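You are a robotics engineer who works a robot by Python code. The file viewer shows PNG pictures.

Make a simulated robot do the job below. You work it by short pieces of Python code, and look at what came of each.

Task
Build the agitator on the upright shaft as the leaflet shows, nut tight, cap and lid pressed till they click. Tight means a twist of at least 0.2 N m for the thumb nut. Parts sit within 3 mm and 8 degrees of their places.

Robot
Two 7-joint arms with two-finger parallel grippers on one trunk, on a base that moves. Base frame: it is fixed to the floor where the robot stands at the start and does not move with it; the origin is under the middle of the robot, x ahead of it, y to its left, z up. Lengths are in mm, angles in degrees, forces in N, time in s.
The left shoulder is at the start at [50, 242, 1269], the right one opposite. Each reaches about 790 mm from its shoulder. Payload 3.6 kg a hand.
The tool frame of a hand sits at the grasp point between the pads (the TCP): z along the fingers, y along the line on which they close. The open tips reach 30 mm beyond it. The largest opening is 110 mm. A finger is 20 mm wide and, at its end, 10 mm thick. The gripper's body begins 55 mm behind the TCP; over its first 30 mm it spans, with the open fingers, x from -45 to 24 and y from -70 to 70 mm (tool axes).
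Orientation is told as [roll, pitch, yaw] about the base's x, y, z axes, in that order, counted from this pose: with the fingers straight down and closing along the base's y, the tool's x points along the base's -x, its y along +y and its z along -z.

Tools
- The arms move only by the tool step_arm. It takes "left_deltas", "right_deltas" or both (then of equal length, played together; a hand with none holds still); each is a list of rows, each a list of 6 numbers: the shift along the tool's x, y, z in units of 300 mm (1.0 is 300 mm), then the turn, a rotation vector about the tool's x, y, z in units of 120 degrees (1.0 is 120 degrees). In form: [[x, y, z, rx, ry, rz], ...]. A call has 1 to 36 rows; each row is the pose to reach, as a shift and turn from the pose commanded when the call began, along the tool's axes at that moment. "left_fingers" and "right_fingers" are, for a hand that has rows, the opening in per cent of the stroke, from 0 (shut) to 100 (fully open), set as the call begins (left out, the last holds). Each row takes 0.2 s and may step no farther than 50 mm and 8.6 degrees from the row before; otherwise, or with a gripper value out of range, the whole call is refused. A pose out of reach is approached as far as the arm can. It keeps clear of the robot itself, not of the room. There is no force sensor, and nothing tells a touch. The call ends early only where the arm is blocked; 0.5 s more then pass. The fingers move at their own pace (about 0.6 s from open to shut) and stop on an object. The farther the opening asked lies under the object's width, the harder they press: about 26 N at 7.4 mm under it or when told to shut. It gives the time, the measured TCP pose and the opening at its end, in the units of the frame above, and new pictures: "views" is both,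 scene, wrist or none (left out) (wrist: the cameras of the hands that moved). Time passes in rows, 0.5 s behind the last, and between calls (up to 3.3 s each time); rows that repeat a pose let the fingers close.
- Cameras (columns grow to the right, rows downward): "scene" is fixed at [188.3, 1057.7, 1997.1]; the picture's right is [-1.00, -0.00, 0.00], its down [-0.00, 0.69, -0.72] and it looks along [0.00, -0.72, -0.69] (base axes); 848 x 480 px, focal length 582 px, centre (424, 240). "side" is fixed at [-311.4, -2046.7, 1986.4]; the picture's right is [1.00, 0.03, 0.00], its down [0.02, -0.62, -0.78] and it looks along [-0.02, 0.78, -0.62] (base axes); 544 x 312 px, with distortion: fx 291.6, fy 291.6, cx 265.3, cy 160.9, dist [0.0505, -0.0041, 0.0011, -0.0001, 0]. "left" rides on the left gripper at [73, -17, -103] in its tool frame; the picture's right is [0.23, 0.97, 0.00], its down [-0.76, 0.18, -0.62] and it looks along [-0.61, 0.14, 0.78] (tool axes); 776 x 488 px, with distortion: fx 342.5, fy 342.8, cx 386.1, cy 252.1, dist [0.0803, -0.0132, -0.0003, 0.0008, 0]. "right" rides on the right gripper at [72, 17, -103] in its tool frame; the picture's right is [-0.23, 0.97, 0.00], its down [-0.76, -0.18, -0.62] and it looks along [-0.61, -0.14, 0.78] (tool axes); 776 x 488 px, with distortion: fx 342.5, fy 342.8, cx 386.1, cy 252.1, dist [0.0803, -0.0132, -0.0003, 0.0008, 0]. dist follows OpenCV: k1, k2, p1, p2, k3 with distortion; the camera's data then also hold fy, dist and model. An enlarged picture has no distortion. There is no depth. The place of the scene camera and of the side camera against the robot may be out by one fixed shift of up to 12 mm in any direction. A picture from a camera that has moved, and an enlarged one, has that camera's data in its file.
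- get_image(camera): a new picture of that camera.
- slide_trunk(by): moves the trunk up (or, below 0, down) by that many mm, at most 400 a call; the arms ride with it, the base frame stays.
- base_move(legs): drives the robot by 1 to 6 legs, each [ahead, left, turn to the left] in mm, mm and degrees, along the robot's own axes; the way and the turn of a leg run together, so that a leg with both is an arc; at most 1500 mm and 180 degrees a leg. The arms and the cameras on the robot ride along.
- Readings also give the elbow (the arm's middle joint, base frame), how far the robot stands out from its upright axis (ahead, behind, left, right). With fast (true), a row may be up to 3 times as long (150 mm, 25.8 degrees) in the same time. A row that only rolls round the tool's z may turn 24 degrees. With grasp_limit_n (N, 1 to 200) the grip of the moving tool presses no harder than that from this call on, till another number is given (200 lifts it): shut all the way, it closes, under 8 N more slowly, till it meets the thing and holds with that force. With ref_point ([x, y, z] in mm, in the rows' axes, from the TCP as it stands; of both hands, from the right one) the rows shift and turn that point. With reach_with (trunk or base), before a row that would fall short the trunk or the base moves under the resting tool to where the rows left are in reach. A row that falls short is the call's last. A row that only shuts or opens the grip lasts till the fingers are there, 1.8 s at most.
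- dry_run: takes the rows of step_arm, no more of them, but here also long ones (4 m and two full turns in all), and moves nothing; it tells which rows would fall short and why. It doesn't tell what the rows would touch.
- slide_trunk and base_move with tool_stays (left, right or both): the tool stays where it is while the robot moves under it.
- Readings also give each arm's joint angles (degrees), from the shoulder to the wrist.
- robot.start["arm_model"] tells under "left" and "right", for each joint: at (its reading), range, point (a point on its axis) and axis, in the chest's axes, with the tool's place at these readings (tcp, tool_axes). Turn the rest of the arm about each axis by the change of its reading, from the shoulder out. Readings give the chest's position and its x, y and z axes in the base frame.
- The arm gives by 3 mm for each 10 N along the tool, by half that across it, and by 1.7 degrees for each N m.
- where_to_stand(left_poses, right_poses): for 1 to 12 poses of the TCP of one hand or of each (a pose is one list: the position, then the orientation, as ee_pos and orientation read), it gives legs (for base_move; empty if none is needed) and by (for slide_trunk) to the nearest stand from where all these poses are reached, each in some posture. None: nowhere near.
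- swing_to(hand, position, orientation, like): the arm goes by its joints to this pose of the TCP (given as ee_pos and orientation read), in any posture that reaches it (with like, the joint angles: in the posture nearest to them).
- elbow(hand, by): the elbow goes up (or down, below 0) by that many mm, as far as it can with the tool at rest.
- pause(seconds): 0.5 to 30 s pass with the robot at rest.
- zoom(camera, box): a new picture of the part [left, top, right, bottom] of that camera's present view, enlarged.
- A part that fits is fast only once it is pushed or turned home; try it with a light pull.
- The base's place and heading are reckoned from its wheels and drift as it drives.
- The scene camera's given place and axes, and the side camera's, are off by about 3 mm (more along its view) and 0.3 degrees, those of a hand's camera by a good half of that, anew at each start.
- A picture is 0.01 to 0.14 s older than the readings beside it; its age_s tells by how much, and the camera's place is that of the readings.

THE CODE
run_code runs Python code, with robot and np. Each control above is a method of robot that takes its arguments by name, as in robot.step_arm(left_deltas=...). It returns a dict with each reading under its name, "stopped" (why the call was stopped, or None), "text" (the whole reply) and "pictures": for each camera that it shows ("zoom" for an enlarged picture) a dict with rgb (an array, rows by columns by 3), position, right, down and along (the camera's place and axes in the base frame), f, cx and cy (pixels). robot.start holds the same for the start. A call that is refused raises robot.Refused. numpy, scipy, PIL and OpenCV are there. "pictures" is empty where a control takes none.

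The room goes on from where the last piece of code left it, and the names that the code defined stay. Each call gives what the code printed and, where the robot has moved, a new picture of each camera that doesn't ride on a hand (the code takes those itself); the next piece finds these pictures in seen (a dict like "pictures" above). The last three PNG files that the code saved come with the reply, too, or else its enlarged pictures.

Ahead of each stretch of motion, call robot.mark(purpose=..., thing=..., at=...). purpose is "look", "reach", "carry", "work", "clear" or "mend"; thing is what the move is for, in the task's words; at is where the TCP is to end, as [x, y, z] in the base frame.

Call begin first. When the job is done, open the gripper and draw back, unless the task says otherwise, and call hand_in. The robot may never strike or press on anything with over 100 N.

Request:
begin()

```text
The code runs in /workdir/runs/start0.
time_s: 0.0
left_ee_pos: [472.0, 50.3, 1273.7]
left_orientation: [-0.1, 0.0, 0.1]
left_gripper_width: 109.8
left_joint angles: [123.1, 14.7, -95.6, 78.0, 157.6, -120.4, 104.9]
left_elbow: [323.4, 294.6, 1415.6]
right_ee_pos: [349.1, -322.4, 1248.4]
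right_orientation: [0.0, 0.1, 0.0]
right_gripper_width: 109.7
right_joint angles: [156.4, 65.4, -128.2, 119.7, -101.0, 118.7, -172.5]
right_elbow: [135.7, -517.0, 1392.1]
trunk travel left (down, up): [-384.0, 379.0]
robot x, y, heading: [-1.0, 1.7, -0.1]
stands out: [528.0, 270.0, 359.0, 591.0]
chest position: [29.5, -0.2, 1270.3]
chest axes: [[0.9965, 0.0, -0.0833], [0.0, 1.0, 0.0001], [0.0833, -0.0001, 0.9965]]
at 0 s; pictures: scene, side
```

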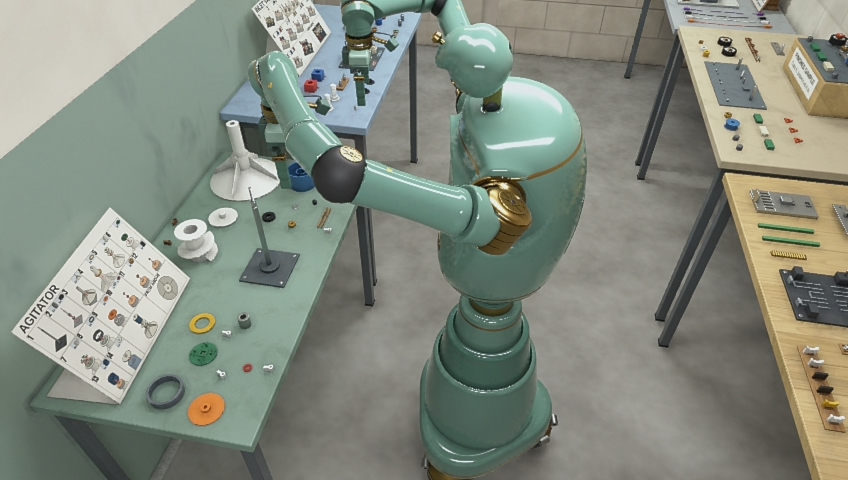

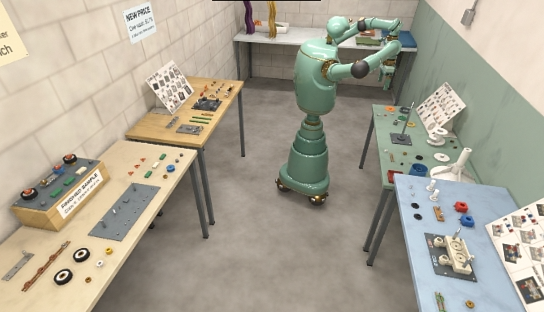

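```python
import numpy as np, cv2, json
from PIL import Image
print(robot.start.keys())
print(robot.start['arm_model'])
def save(p,name): Image.fromarray(p['rgb']).save(name)
r=robot.zoom(camera='scene',box=[0,195,210,410]); save(r['pictures']['zoom'],'z1.png'); print(r['text']); print({k:v for k,v in r['pictures']['zoom'].items() if k!='rgb'}, r['pictures']['zoom']['rgb'].shape)
r=robot.zoom(camera='scene',box=[150,110,360,300]); save(r['pictures']['zoom'],'z2.png')
r=robot.zoom(camera='scene',box=[130,280,310,440]); save(r['pictures']['zoom'],'z3.png')
```

```text
dict_keys(['stopped', 'text', 'time_s', 'left_ee_pos', 'left_orientation', 'left_gripper_width', 'left_joint angles', 'left_elbow', 'right_ee_pos', 'right_orientation', 'right_gripper_width', 'right_joint angles', 'right_elbow', 'trunk travel left (down, up)', 'robot x, y, heading', 'stands out', 'chest position', 'chest axes', 'pictures', 'arm_model'])
{'left': {'at': [123.1, 14.68, -95.56, 78.05, 157.61, -120.37, 104.93], 'range': [[-66.0, 170.0], [-23.0, 147.0], [-147.0, 147.0], [2.0, 144.0], [-164.0, 164.0], [-164.0, 164.0], [-172.0, 172.0]], 'point': [[19.4, 173.9, 0.2], [19.4, 241.9, 0.2], [95.3, 265.6, 49.7], [279.9, 292.9, 166.7], [340.7, 224.0, 196.7], [424.2, 49.8, 229.0], [428.7, 49.8, 174.2]], 'axis': [[0.0, -1.0, 0.0001], [-0.5464, 0.0001, 0.8375], [-0.8102, -0.2535, -0.5285], [0.5233, 0.0936, -0.847], [-0.4263, 0.8894, -0.165], [-0.8756, 0.2223, 0.4289], [-0.0831, 0.0001, 0.9965]], 'slides': [False, False, False, False, False, False, False], 'tcp': [440.0, 49.8, 39.7], 'tool_axes': [[-0.9966, -0.0011, -0.083], [-0.001, 1.0, -0.0002], [0.0831, -0.0001, -0.9965]]}, 'right': {'at': [156.42, 65.4, -128.2, 119.7, -100.99, 118.69, -172.45], 'range': [[-66.0, 170.0], [-23.0, 147.0], [-147.0, 147.0], [2.0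, 144.0], [-164.0, 164.0], [-164.0, 164.0], [-172.0, 172.0]], 'point': [[19.4, -173.5, 0.3], [19.4, -241.5, 0.3], [35.0, -326.6, 36.0], [96.2, -515.7, 131.2], [173.4, -466.2, 162.0], [302.2, -322.4, 194.4], [306.8, -322.4, 139.5]], 'axis': [[0.0, -1.0, 0.0001], [0.9167, -0.0001, -0.3997], [0.1664, -0.9092, 0.3817], [-0.4956, 0.2576, 0.8295], [0.658, 0.7347, 0.1651], [-0.0709, 0.8585, -0.508], [0.0834, -0.0001, -0.9965]], 'slides': [False, False, False, False, False, False, False], 'tcp': [318.1, -322.4, 5.0], 'tool_axes': [[-0.9965, 0.0008, -0.0834], [0.0008, 1.0, -0.0001], [0.0834, -0.0001, -0.9965]]}}
2.23 times; it has an f, cx and cy of its own
{'position': array([ 188.3, 1057.7, 1997.1]), 'right': array([-1.    , -0.0041,  0.    ]), 'down': array([-0.0028,  0.6902, -0.7237]), 'along': array([ 0.0029, -0.7236, -0.6902]), 'f': 1299.3, 'cx': 946.6, 'cy': 100.5, 'age_s': 0.137} (480, 848, 3)
at 0 s; pictures: z1.png, z2.png, z3.png
```

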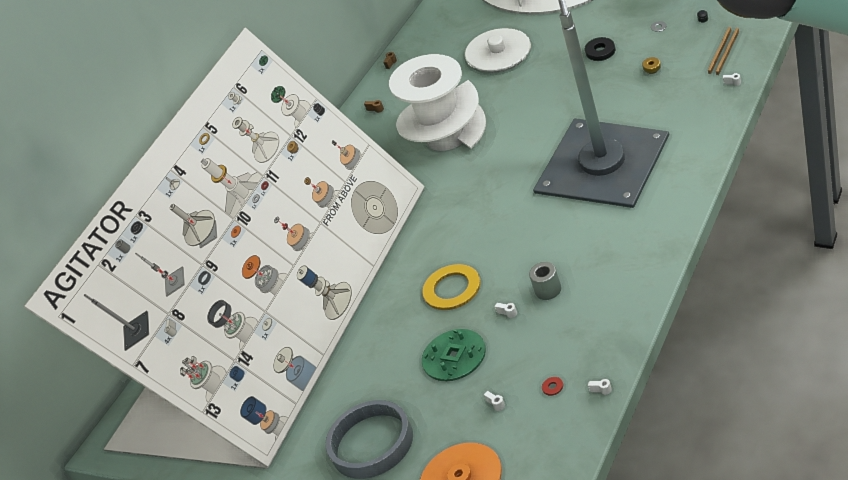

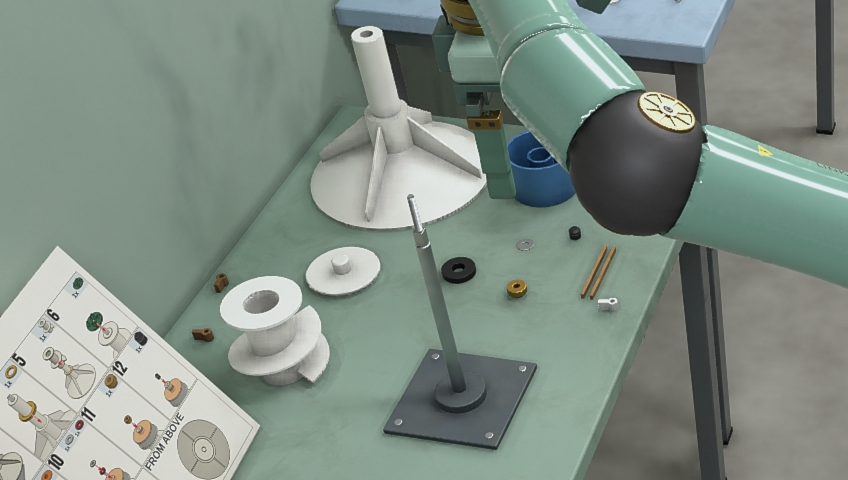

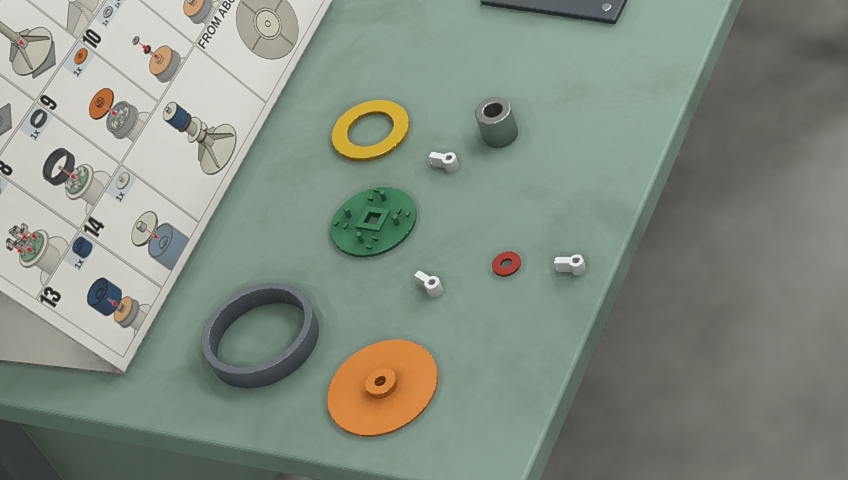

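```python
S0=robot.start['pictures']['scene']
def mosaic(cam,box,k=6,base=None):
    if base is None: base=robot.get_image(camera=cam)['pictures'][cam]
    H,W=base['rgb'].shape[:2]
    l,t,rr,b=box
    out=np.zeros((int((b-t)*k),int((rr-l)*k),3),np.float32); wt=np.zeros(out.shape[:2],np.float32)
    tw,th=W/k,H/k
    y=t
    while y<b:
        x=l
        while x<rr:
            xx=min(x,W-tw); yy=min(y,H-th)
            z=robot.zoom(camera=cam,box=[xx,yy,xx+tw,yy+th])['pictures']['zoom']
            s=z['f']/base['f']
            # out pix -> zoom pix
            a=s/k
            M=np.array([[a,0,(l-base['cx'])*s+z['cx']],[0,a,(t-base['cy'])*s+z['cy']]])
            w=cv2.warpAffine(z['rgb'].astype(np.float32),M,(out.shape[1],out.shape[0]),flags=cv2.INTER_LINEAR|cv2.WARP_INVERSE_MAP)
            m=cv2.warpAffine(np.ones(z['rgb'].shape[:2],np.float32),M,(out.shape[1],out.shape[0]),flags=cv2.INTER_LINEAR|cv2.WARP_INVERSE_MAP)
            out+=w; wt+=m
            x+=tw*0.9
        y+=th*0.9
    out=out/np.maximum(wt,1e-3)[...,None]
    p=dict(base); p['rgb']=np.clip(out,0,255).astype(np.uint8); p['f']=base['f']*k; p['cx']=(base['cx']-l)*k; p['cy']=(base['cy']-t)*k
    for kk in ('dist','fy'): p.pop(kk,None)
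    return p
LM=mosaic('scene',[0,195,210,410])
k=6/2.2326
src=np.float32([[25,305],[247,28],[424,187],[268,466]])*k
dst=np.float32([[0,0],[2100,0],[2100,1500],[0,1500]])
Hm=cv2.getPerspectiveTransform(src,dst)
LF=cv2.warpPerspective(LM['rgb'],Hm,(2100,1500),flags=cv2.INTER_CUBIC)
Image.fromarray(LF).resize((1680,1200)).save('leaf.png')
```

```text
at 0 s; pictures: leaf.png
```

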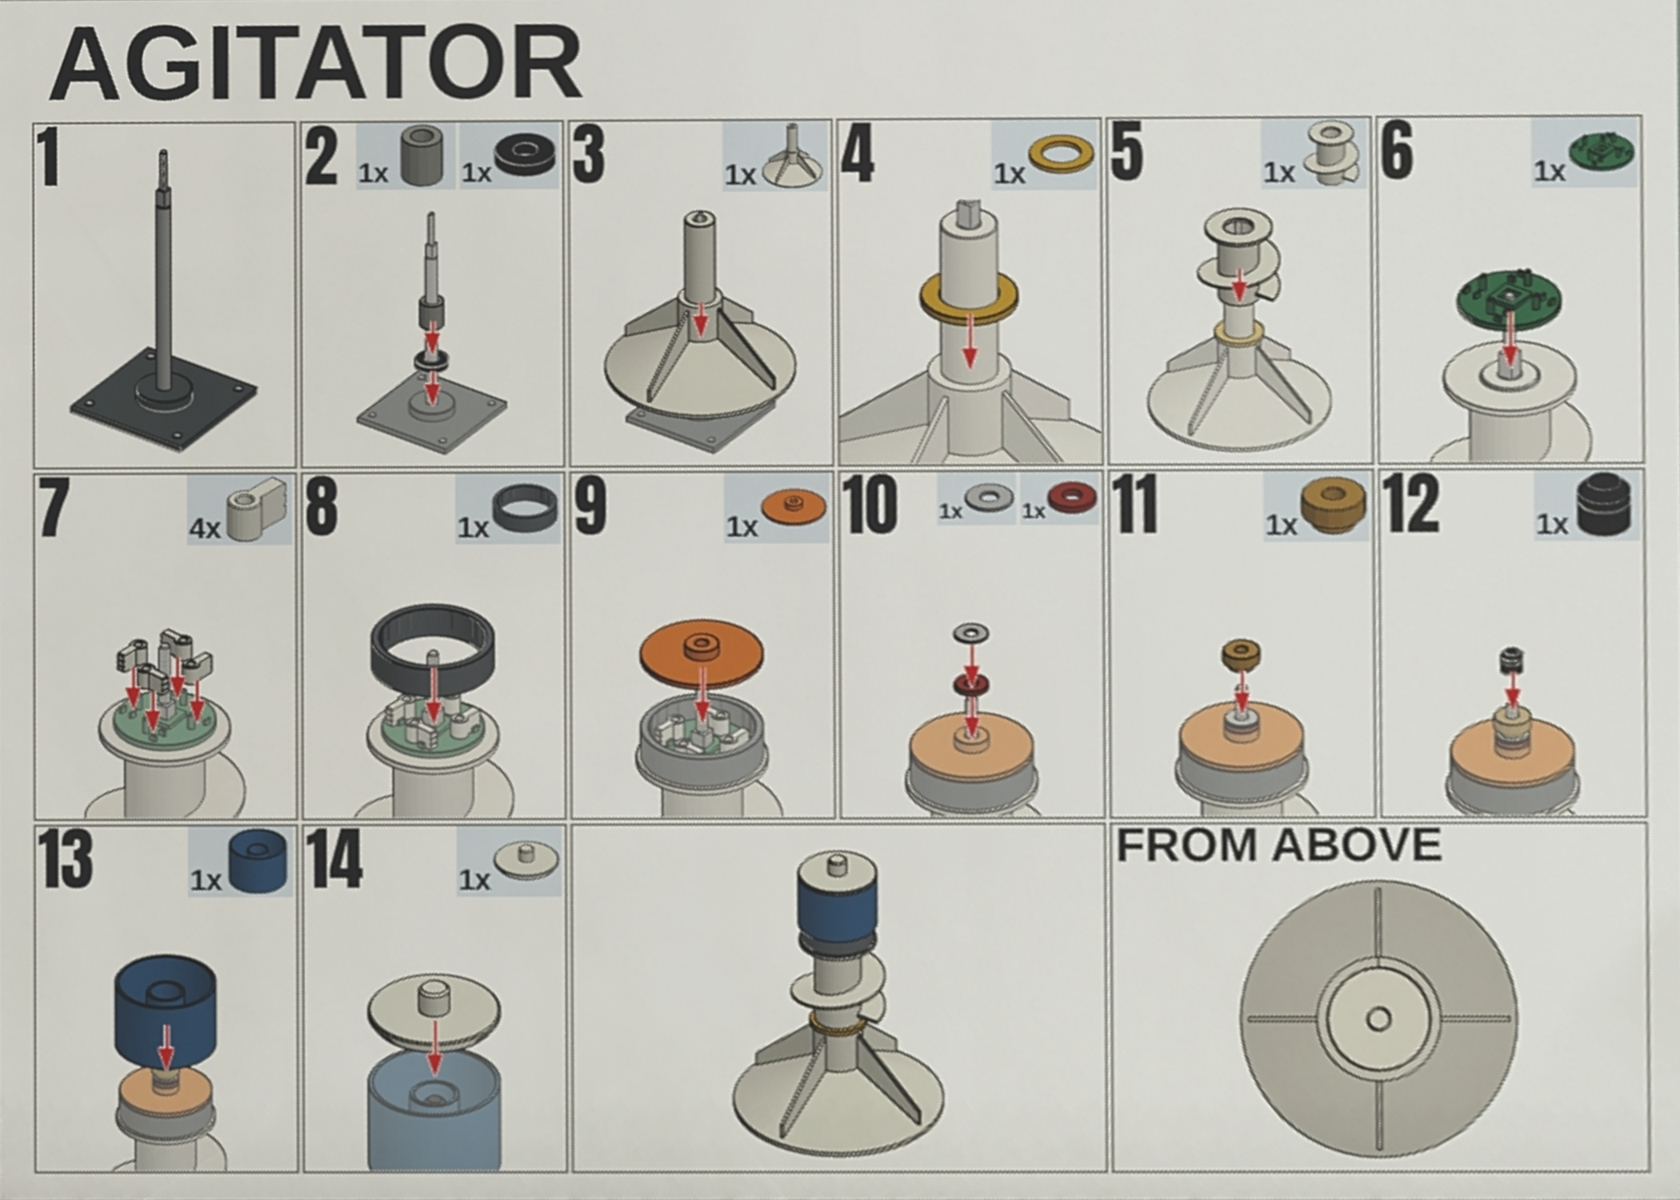

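```python
def crop(img,box,s,name):
    l,t,r,b=box
    Image.fromarray(img[t:b,l:r]).resize((int((r-l)*s),int((b-t)*s)),Image.BICUBIC).save(name)
crop(LF,[30,580,720,1030],2.3,'a.png')
crop(LF,[1380,140,2070,590],2.3,'b.png')
crop(LF,[1040,580,2070,1030],1.6,'c.png')
```

```text
at 0 s; pictures: a.png, b.png, c.png
```

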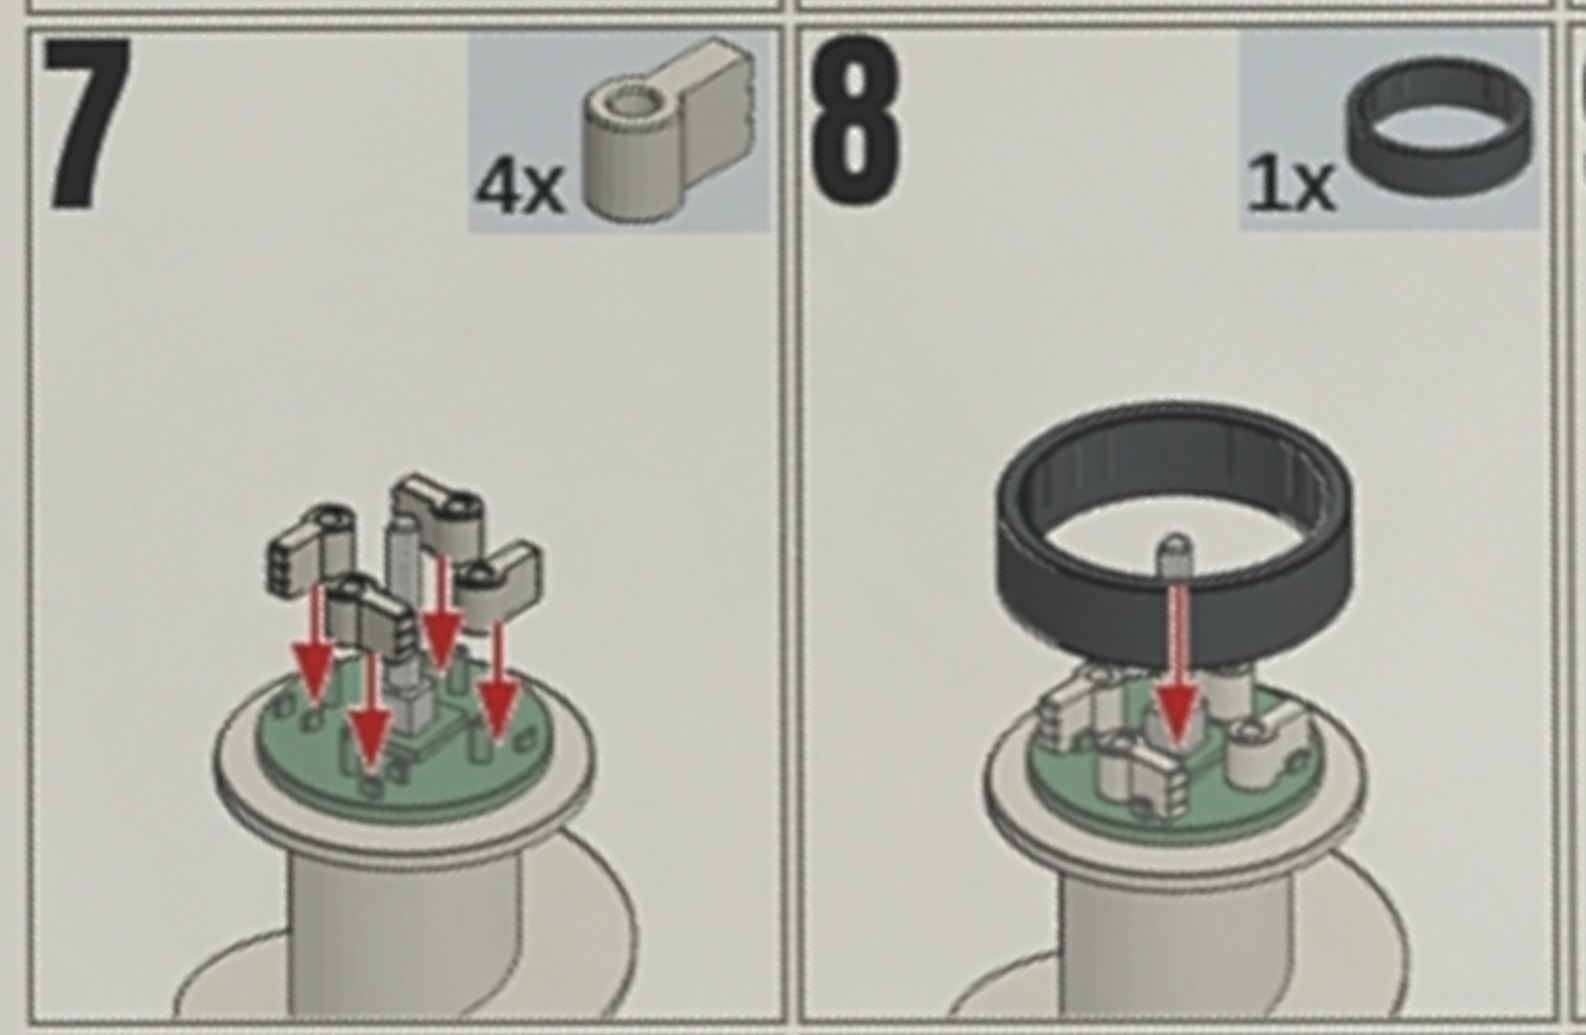

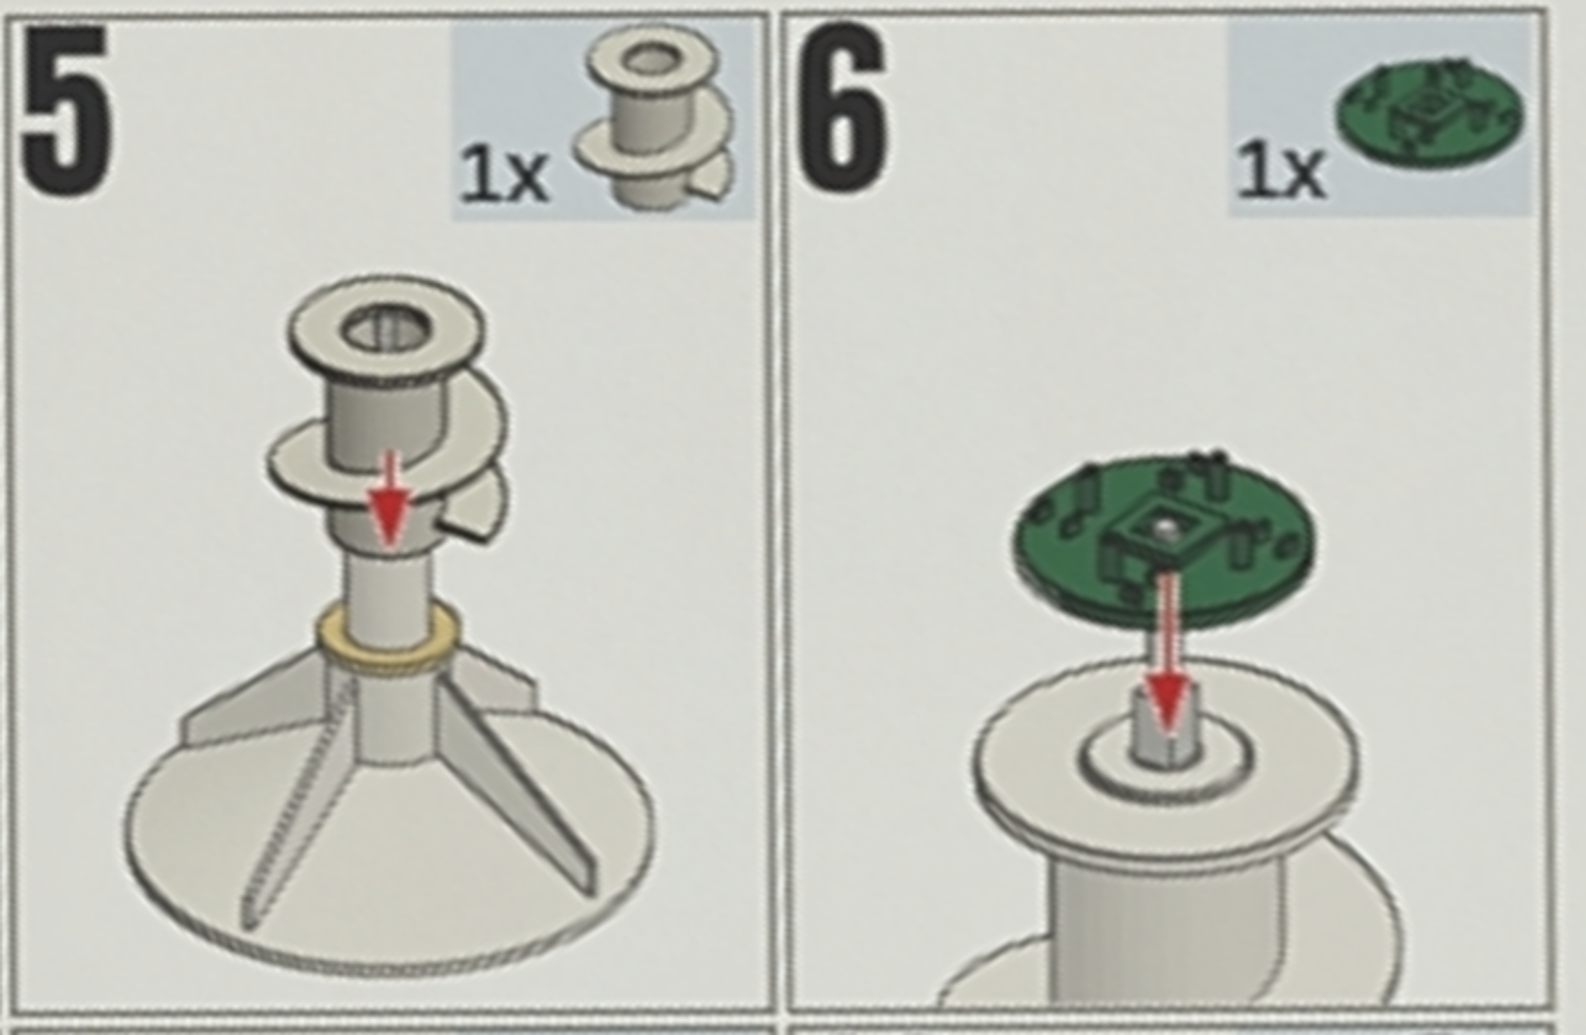

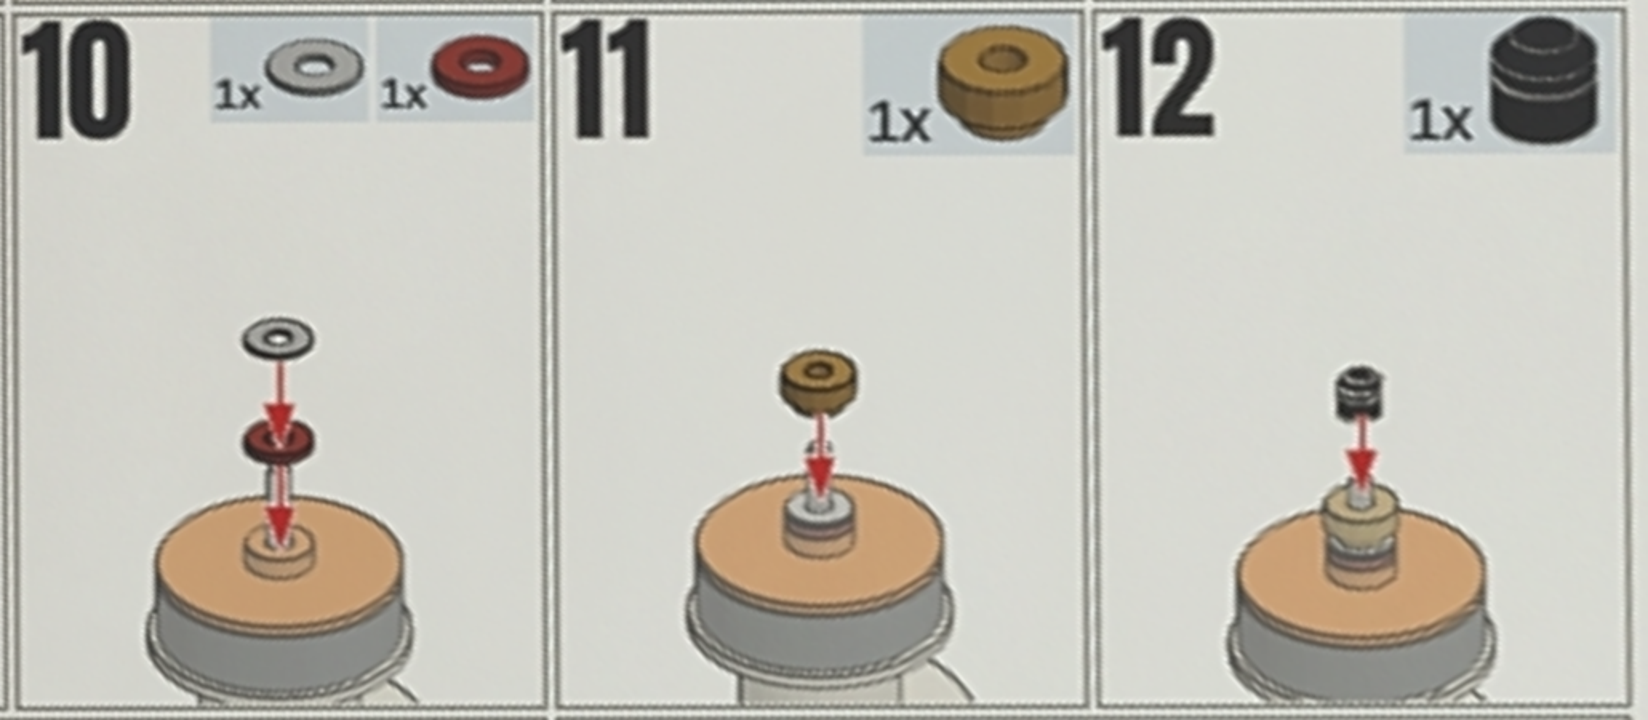

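```python
L0=robot.get_image(camera='left')['pictures']['left']; R0=robot.get_image(camera='right')['pictures']['right']
print({k:v for k,v in L0.items() if k!='rgb'}); print({k:v for k,v in R0.items() if k!='rgb'})
crop(L0['rgb'],[0,0,776,488],2,'a.png');crop(R0['rgb'],[0,0,776,488],2,'b.png')
crop(LF,[30,140,1390,590],1.3,'c.png')
```

```text
{'position': array([ 400.8,   31.6, 1376.7]), 'right': array([-2.283e-01,  9.736e-01, -6.000e-04]), 'down': array([0.7621, 0.1792, 0.6221]), 'along': array([ 0.6057,  0.1416, -0.7829]), 'f': 342.5, 'cx': 386.1, 'cy': 252.1, 'fy': 342.8, 'dist': array([ 0.0803, -0.0132, -0.0003,  0.0008,  0.    ]), 'model': 'radial', 'age_s': 0.12}
{'position': array([ 275.2, -305.5, 1350.6]), 'right': array([2.268e-01, 9.740e-01, 9.000e-04]), 'down': array([ 0.7622, -0.1781,  0.6224]), 'along': array([ 0.6063, -0.1405, -0.7827]), 'f': 342.5, 'cx': 386.1, 'cy': 252.1, 'fy': 342.8, 'dist': array([ 0.0803, -0.0132, -0.0003,  0.0008,  0.    ]), 'model': 'radial', 'age_s': 0.115}
at 0 s; pictures: a.png, b.png, c.png
```

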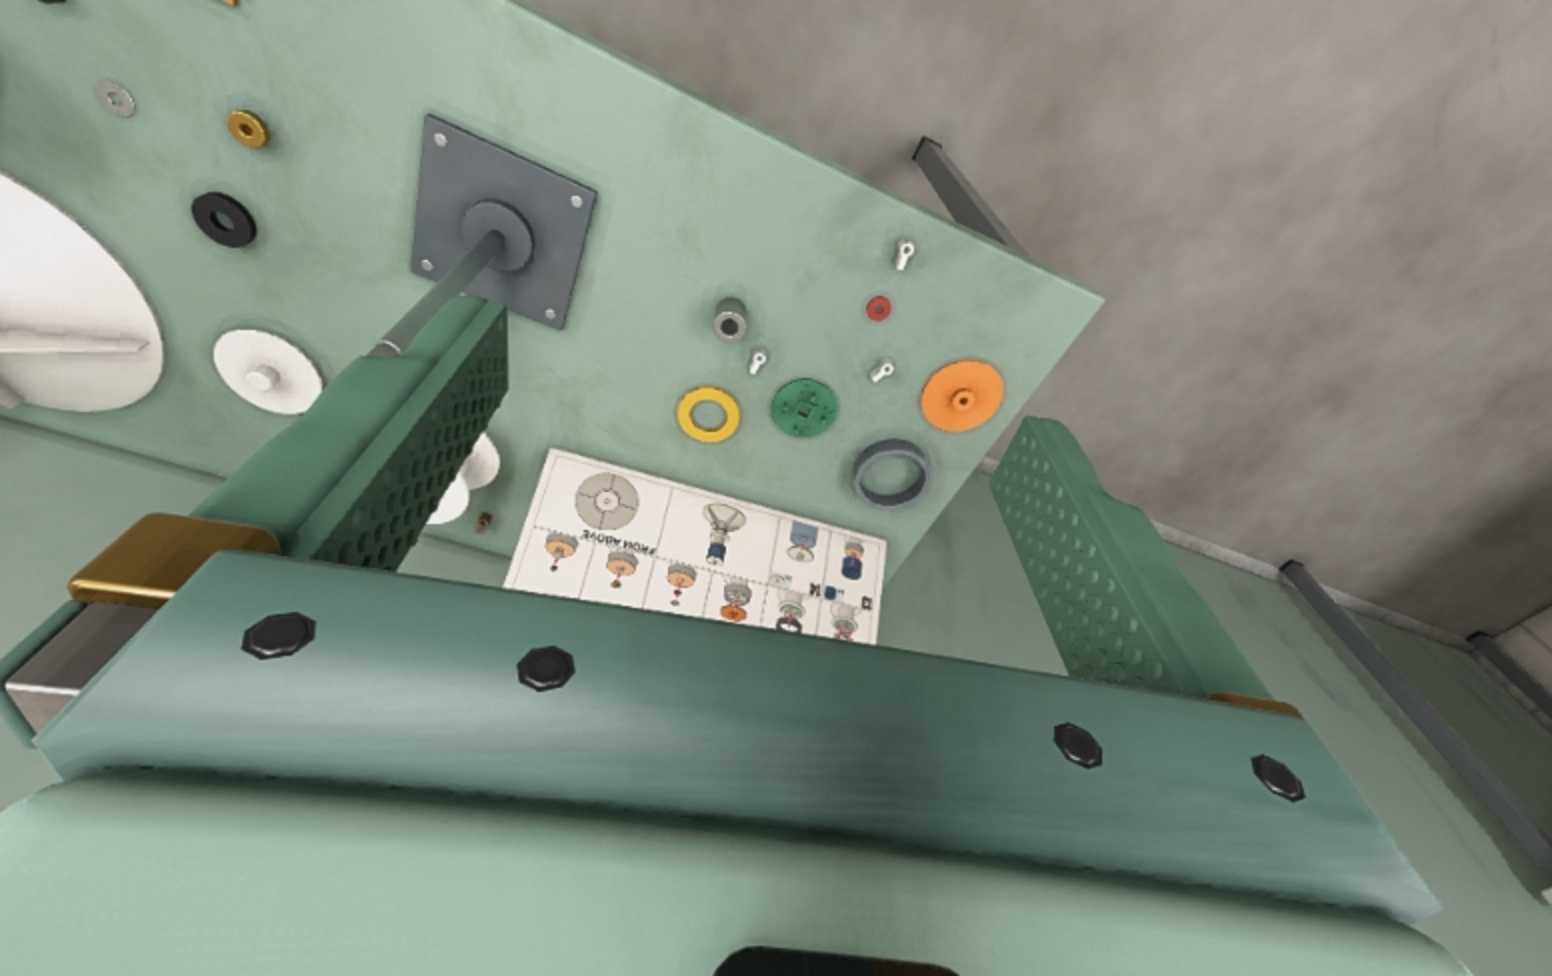

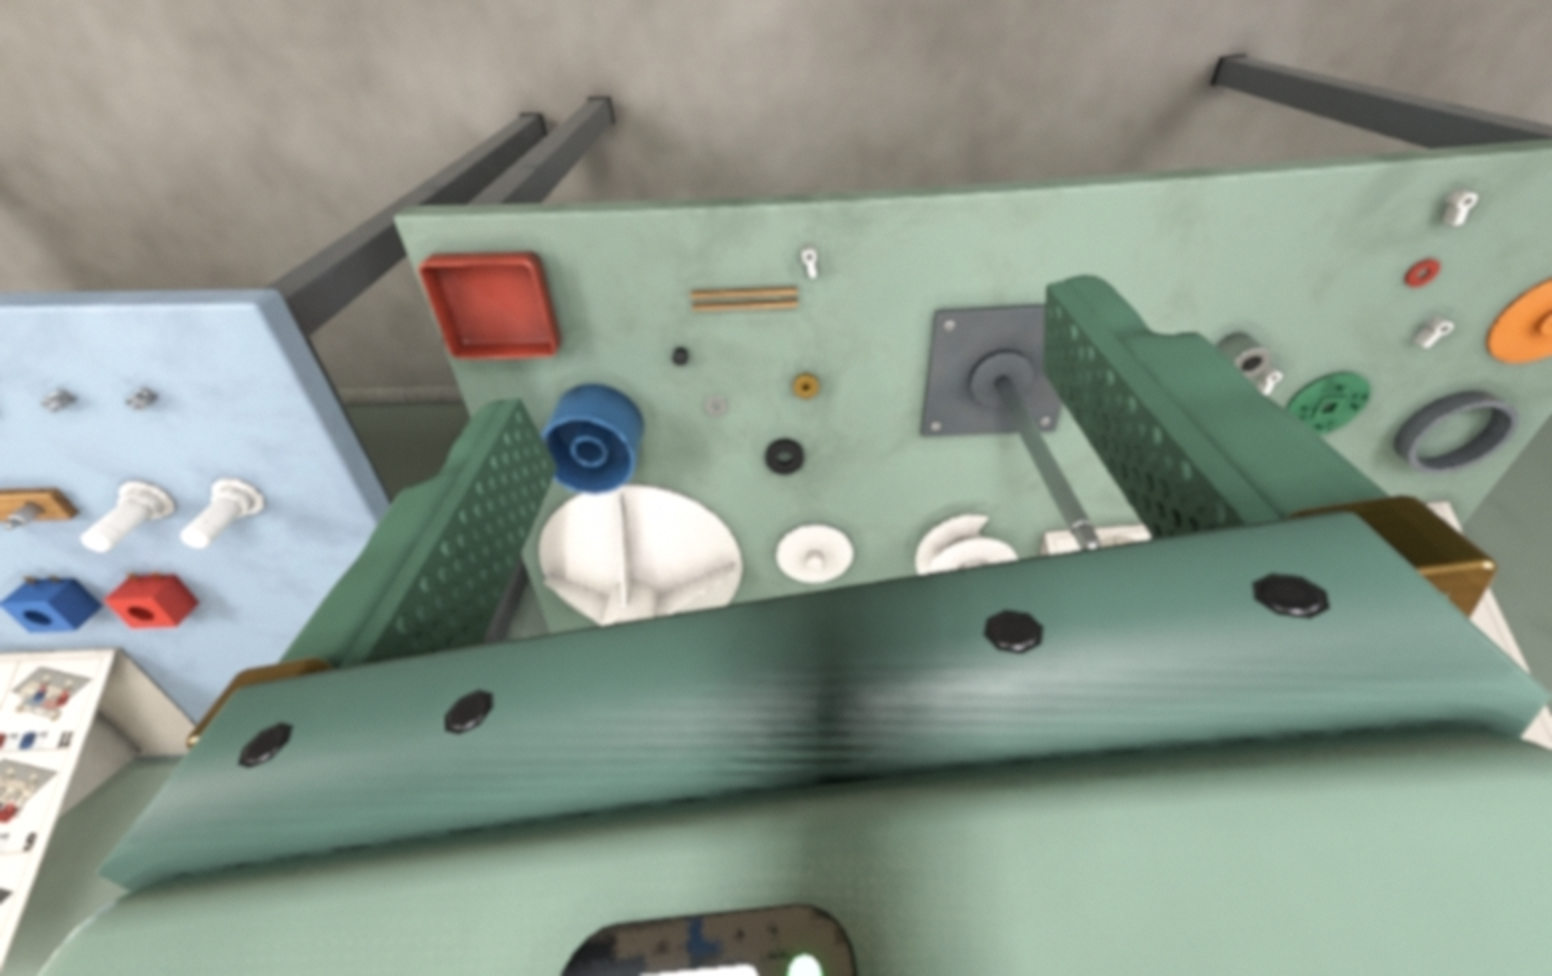

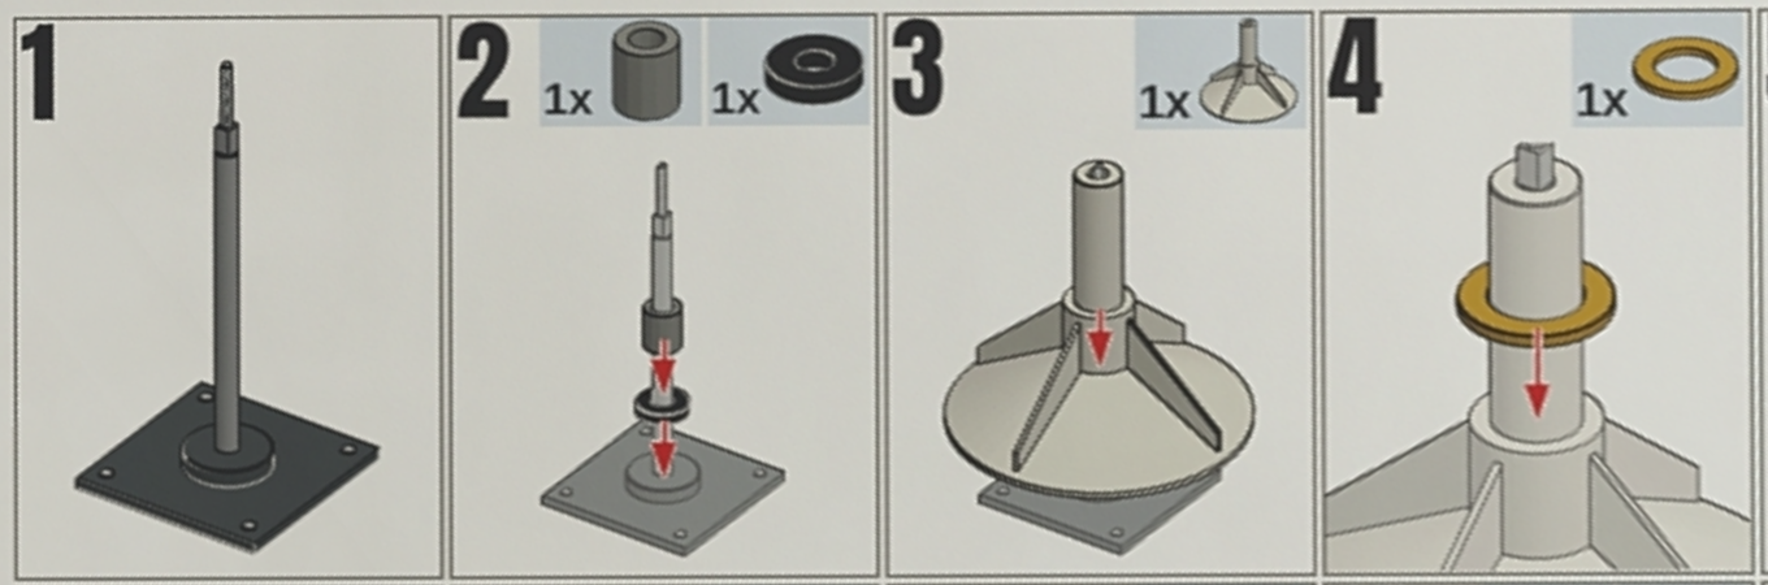

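```python
from scipy.spatial.transform import Rotation as Rot
from scipy.optimize import least_squares
def camR(p):
    M=np.array([p['right'],p['down'],p['along']],float)
    u,s,vt=np.linalg.svd(M); return u@vt
def K_(p): return np.array([[p['f'],0,p['cx']],[0,p.get('fy',p['f']),p['cy']],[0,0,1.]])
def proj(p,X):
    X=np.atleast_2d(np.asarray(X,float)); c=(X-p['position'])@camR(p).T
    if 'dist' in p and p['dist'] is not None:
        return cv2.projectPoints(c,np.zeros(3),np.zeros(3),K_(p),np.asarray(p['dist'],float))[0][:,0]
    return np.c_[c[:,0]/c[:,2]*p['f']+p['cx'],c[:,1]/c[:,2]*p['f']+p['cy']]
def ray(p,uv):
    if 'dist' in p and p['dist'] is not None:
        n=cv2.undistortPoints(np.array([[uv]],float),K_(p),np.asarray(p['dist'],float))[0,0]
    else: n=[(uv[0]-p['cx'])/p['f'],(uv[1]-p['cy'])/p['f']]
    d=camR(p).T@np.array([n[0],n[1],1.]); return d/np.linalg.norm(d)
def onz(p,uv,z):
    d=ray(p,uv); return p['position']+d*(z-p['position'][2])/d[2]
def tri(obs):
    A=np.zeros((3,3));b=np.zeros(3)
    for p,uv in obs:
        d=ray(p,uv);M=np.eye(3)-np.outer(d,d);A+=M;b+=M@p['position']
    X=np.linalg.solve(A,b)
    return X,[round(float(np.linalg.norm(np.cross(X-p['position'],ray(p,uv)))),2) for p,uv in obs]
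np.set_printoptions(precision=2,suppress=True,linewidth=150)
for n,l,r_,s in [('screw a',(440,139),(949,325),(283,255)),('screw c',(427,265),(935,426),(253,251)),('nut',(246,129),(805,386),(291,224)),('red',(878,308),(1422,272),(247,368)),('green',(804,408),(1330,405),(203,353))]:
    print(n,tri([(L0,np.array(l)/2),(R0,np.array(r_)/2)]),tri([(L0,np.array(l)/2),(R0,np.array(r_)/2),(S0,s)]))
def zm(cam,uv,k=6,W=None):
    W,H={'scene':(848,480),'side':(544,312)}.get(cam,(776,488))
    w,h=W/k,H/k
    l=min(max(uv[0]-w/2,0),W-w);t=min(max(uv[1]-h/2,0),H-h)
    return robot.zoom(camera=cam,box=[l,t,l+w,t+h])['pictures']['zoom']
zs=zm('scene',(270,235),4.5); zl=zm('left',(240,120),3.5); zr=zm('right',(510,210),3.5)
save(zs,'a.png');save(zl,'b.png');save(zr,'c.png')
print({k:v for k,v in zl.items() if k!='rgb'})
```

```text
screw a (array([ 585.47, -205.17,  731.  ]), [3.27, 3.27]) (array([ 603.08, -205.68,  720.76]), [12.32, 14.88, 25.2])
screw c (array([ 697.08, -226.19,  728.2 ]), [3.03, 3.03]) (array([ 712.09, -227.86,  716.56]), [7.88, 9.94, 14.73])
nut (array([ 616.53, -350.81,  733.39]), [3.8, 3.8]) (array([ 623.56, -353.36,  723.11]), [5.1, 5.68, 5.0])
red (array([639.22, 195.21, 724.78]), [2.51, 2.51]) (array([644.8 , 199.01, 718.19]), [2.8, 4.72, 4.66])
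green (array([760.64, 151.92, 731.75]), [2.07, 2.07]) (array([769.35, 156.39, 722.72]), [3.41, 4.54, 4.7])
{'position': array([ 400.8,   31.6, 1376.7]), 'right': array([-0.23,  0.97, -0.  ]), 'down': array([0.76, 0.18, 0.62]), 'along': array([ 0.61,  0.14, -0.78]), 'f': 1223.1, 'cx': 891.1, 'cy': 701.5, 'age_s': 0.12}
at 0 s; pictures: a.png, b.png, c.png
```

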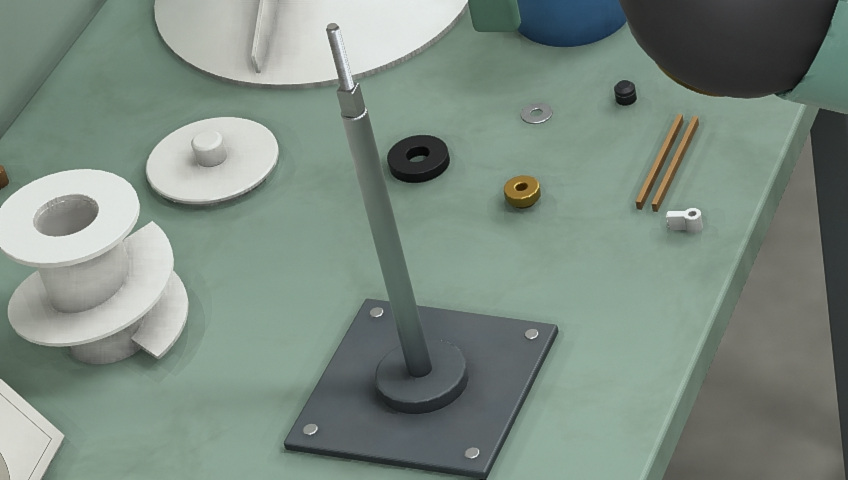

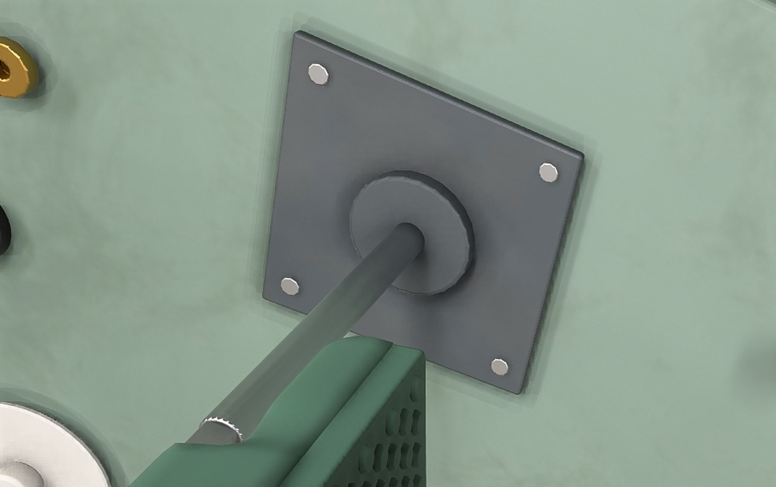

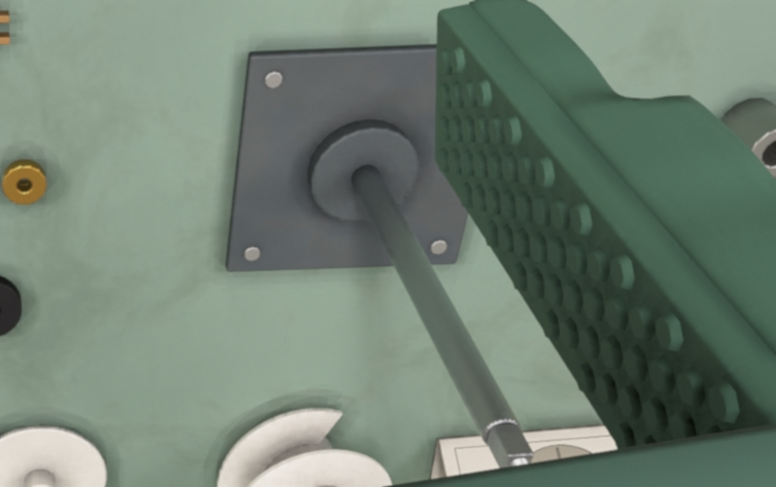

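```python
SM=mosaic('scene',[130,100,370,440],k=6)
crop(SM['rgb'],[0,0,1440,1150],1,'a.png'); crop(SM['rgb'],[0,1150,1200,2040],1,'b.png')
DM=mosaic('side',[360,90,490,200],k=6)
save(DM,'c.png')
```

```text
at 0 s; pictures: a.png, b.png, c.png
```

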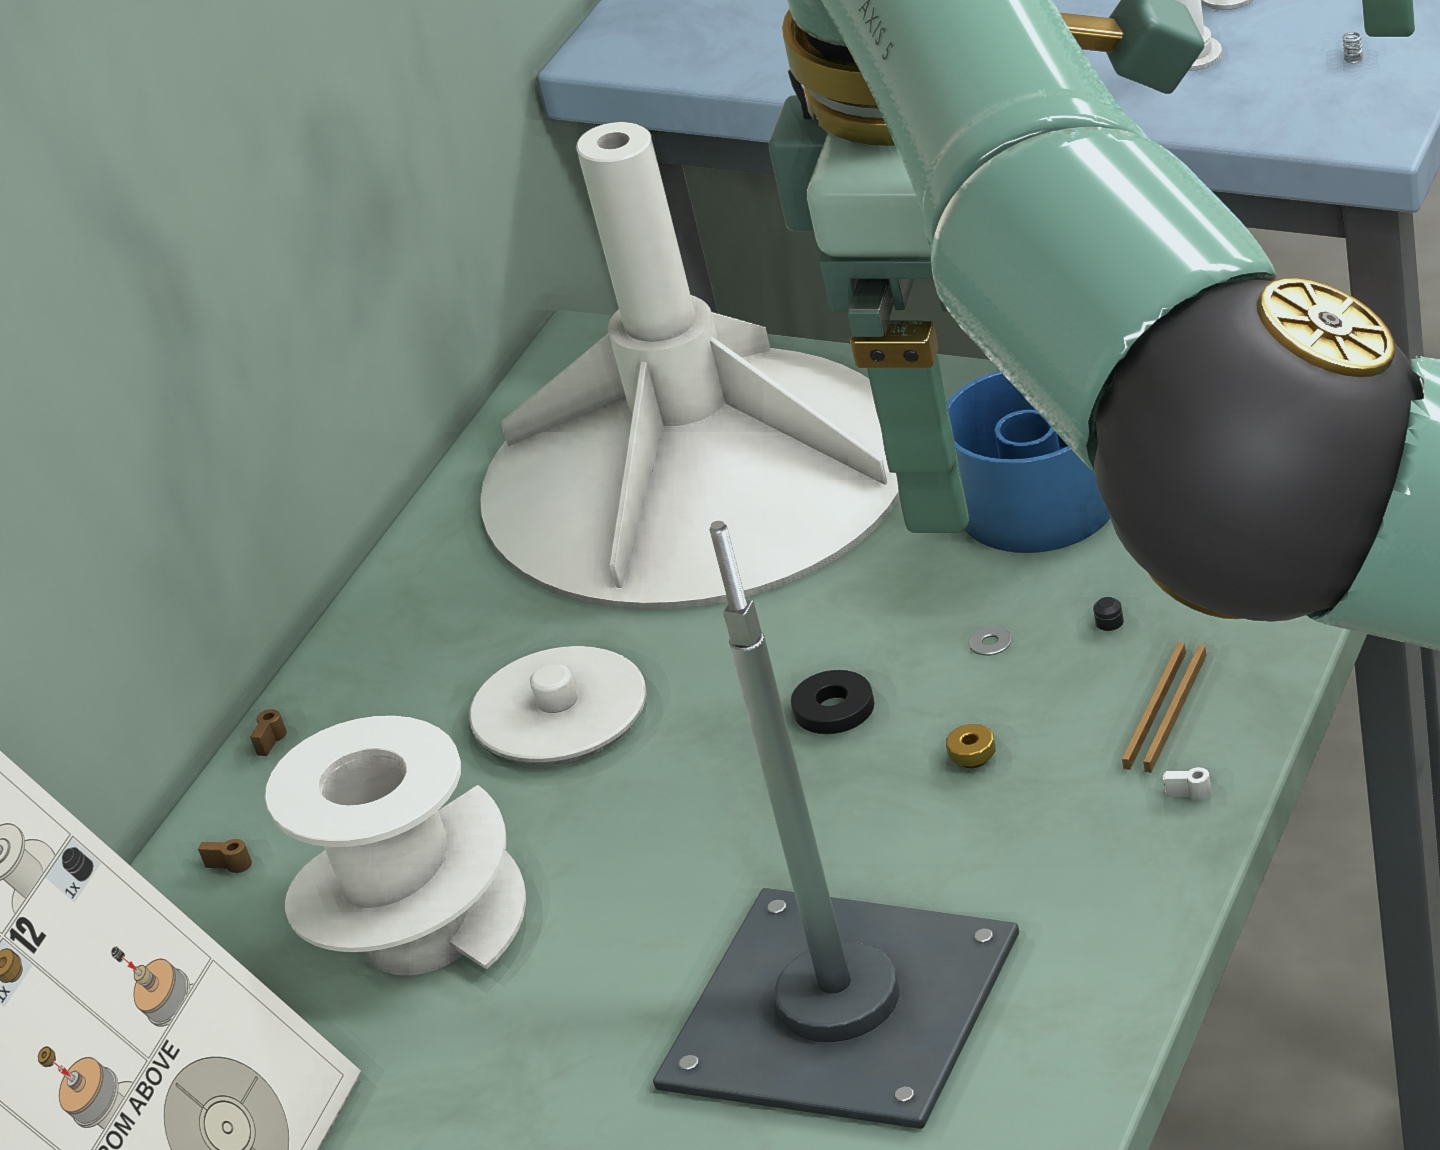

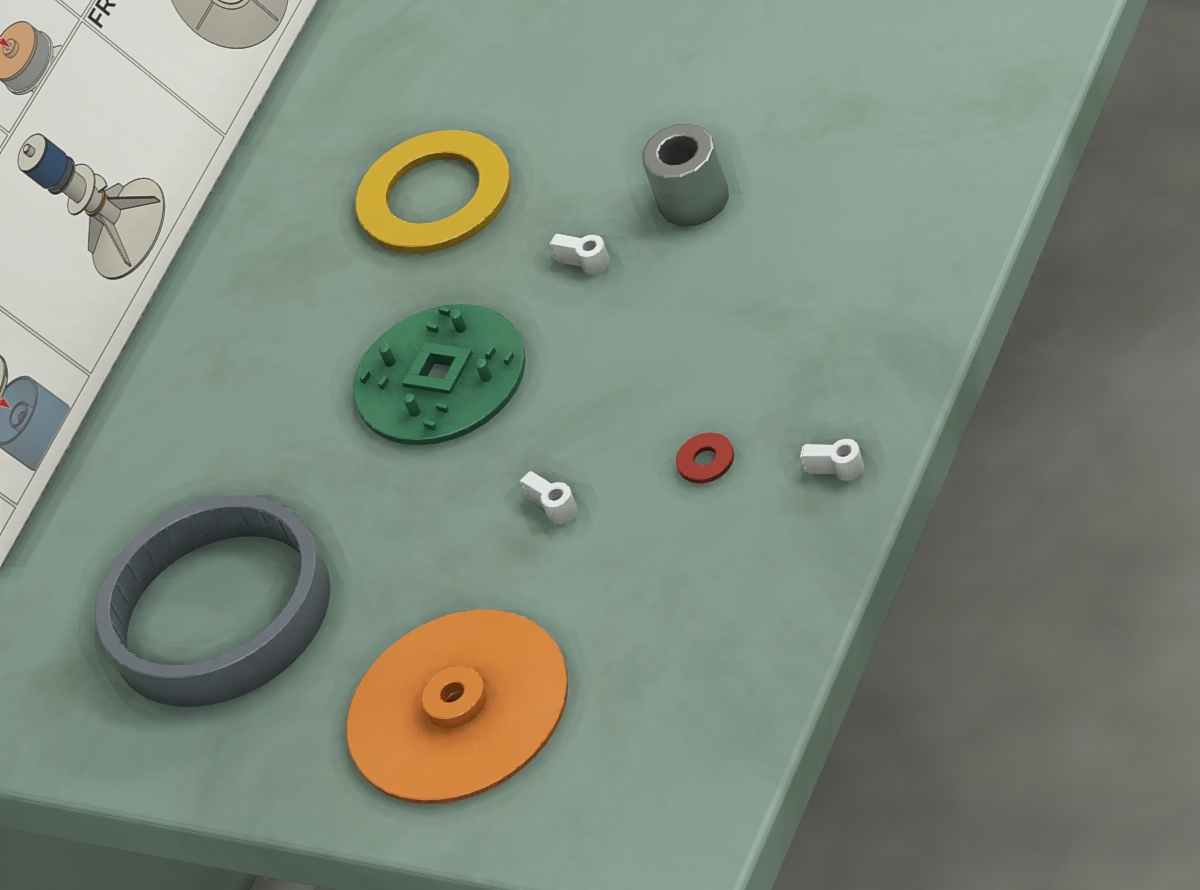

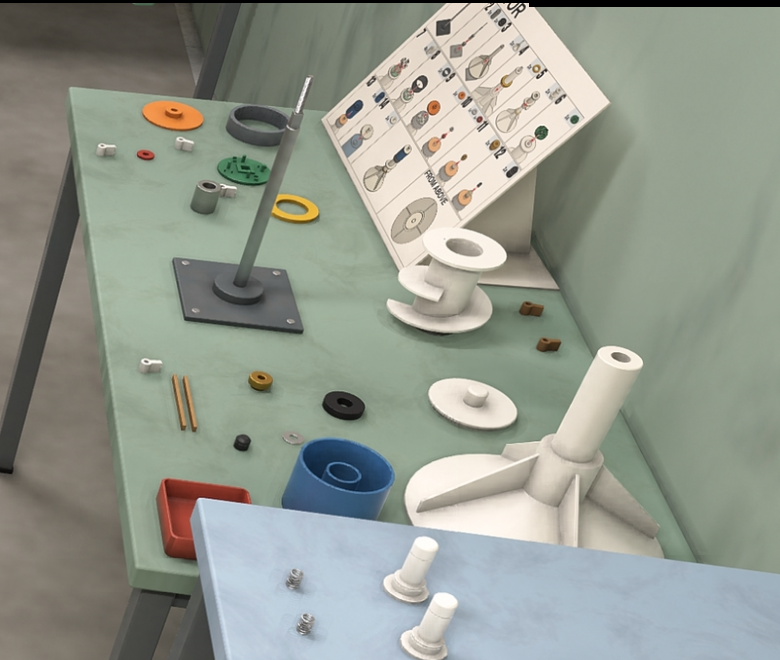

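```python
LM0=mosaic('left',[0,0,520,270],k=3); RM0=mosaic('right',[230,80,776,330],k=3)
save(LM0,'a.png'); save(RM0,'b.png')
```

```text
at 0 s; pictures: a.png, b.png
```

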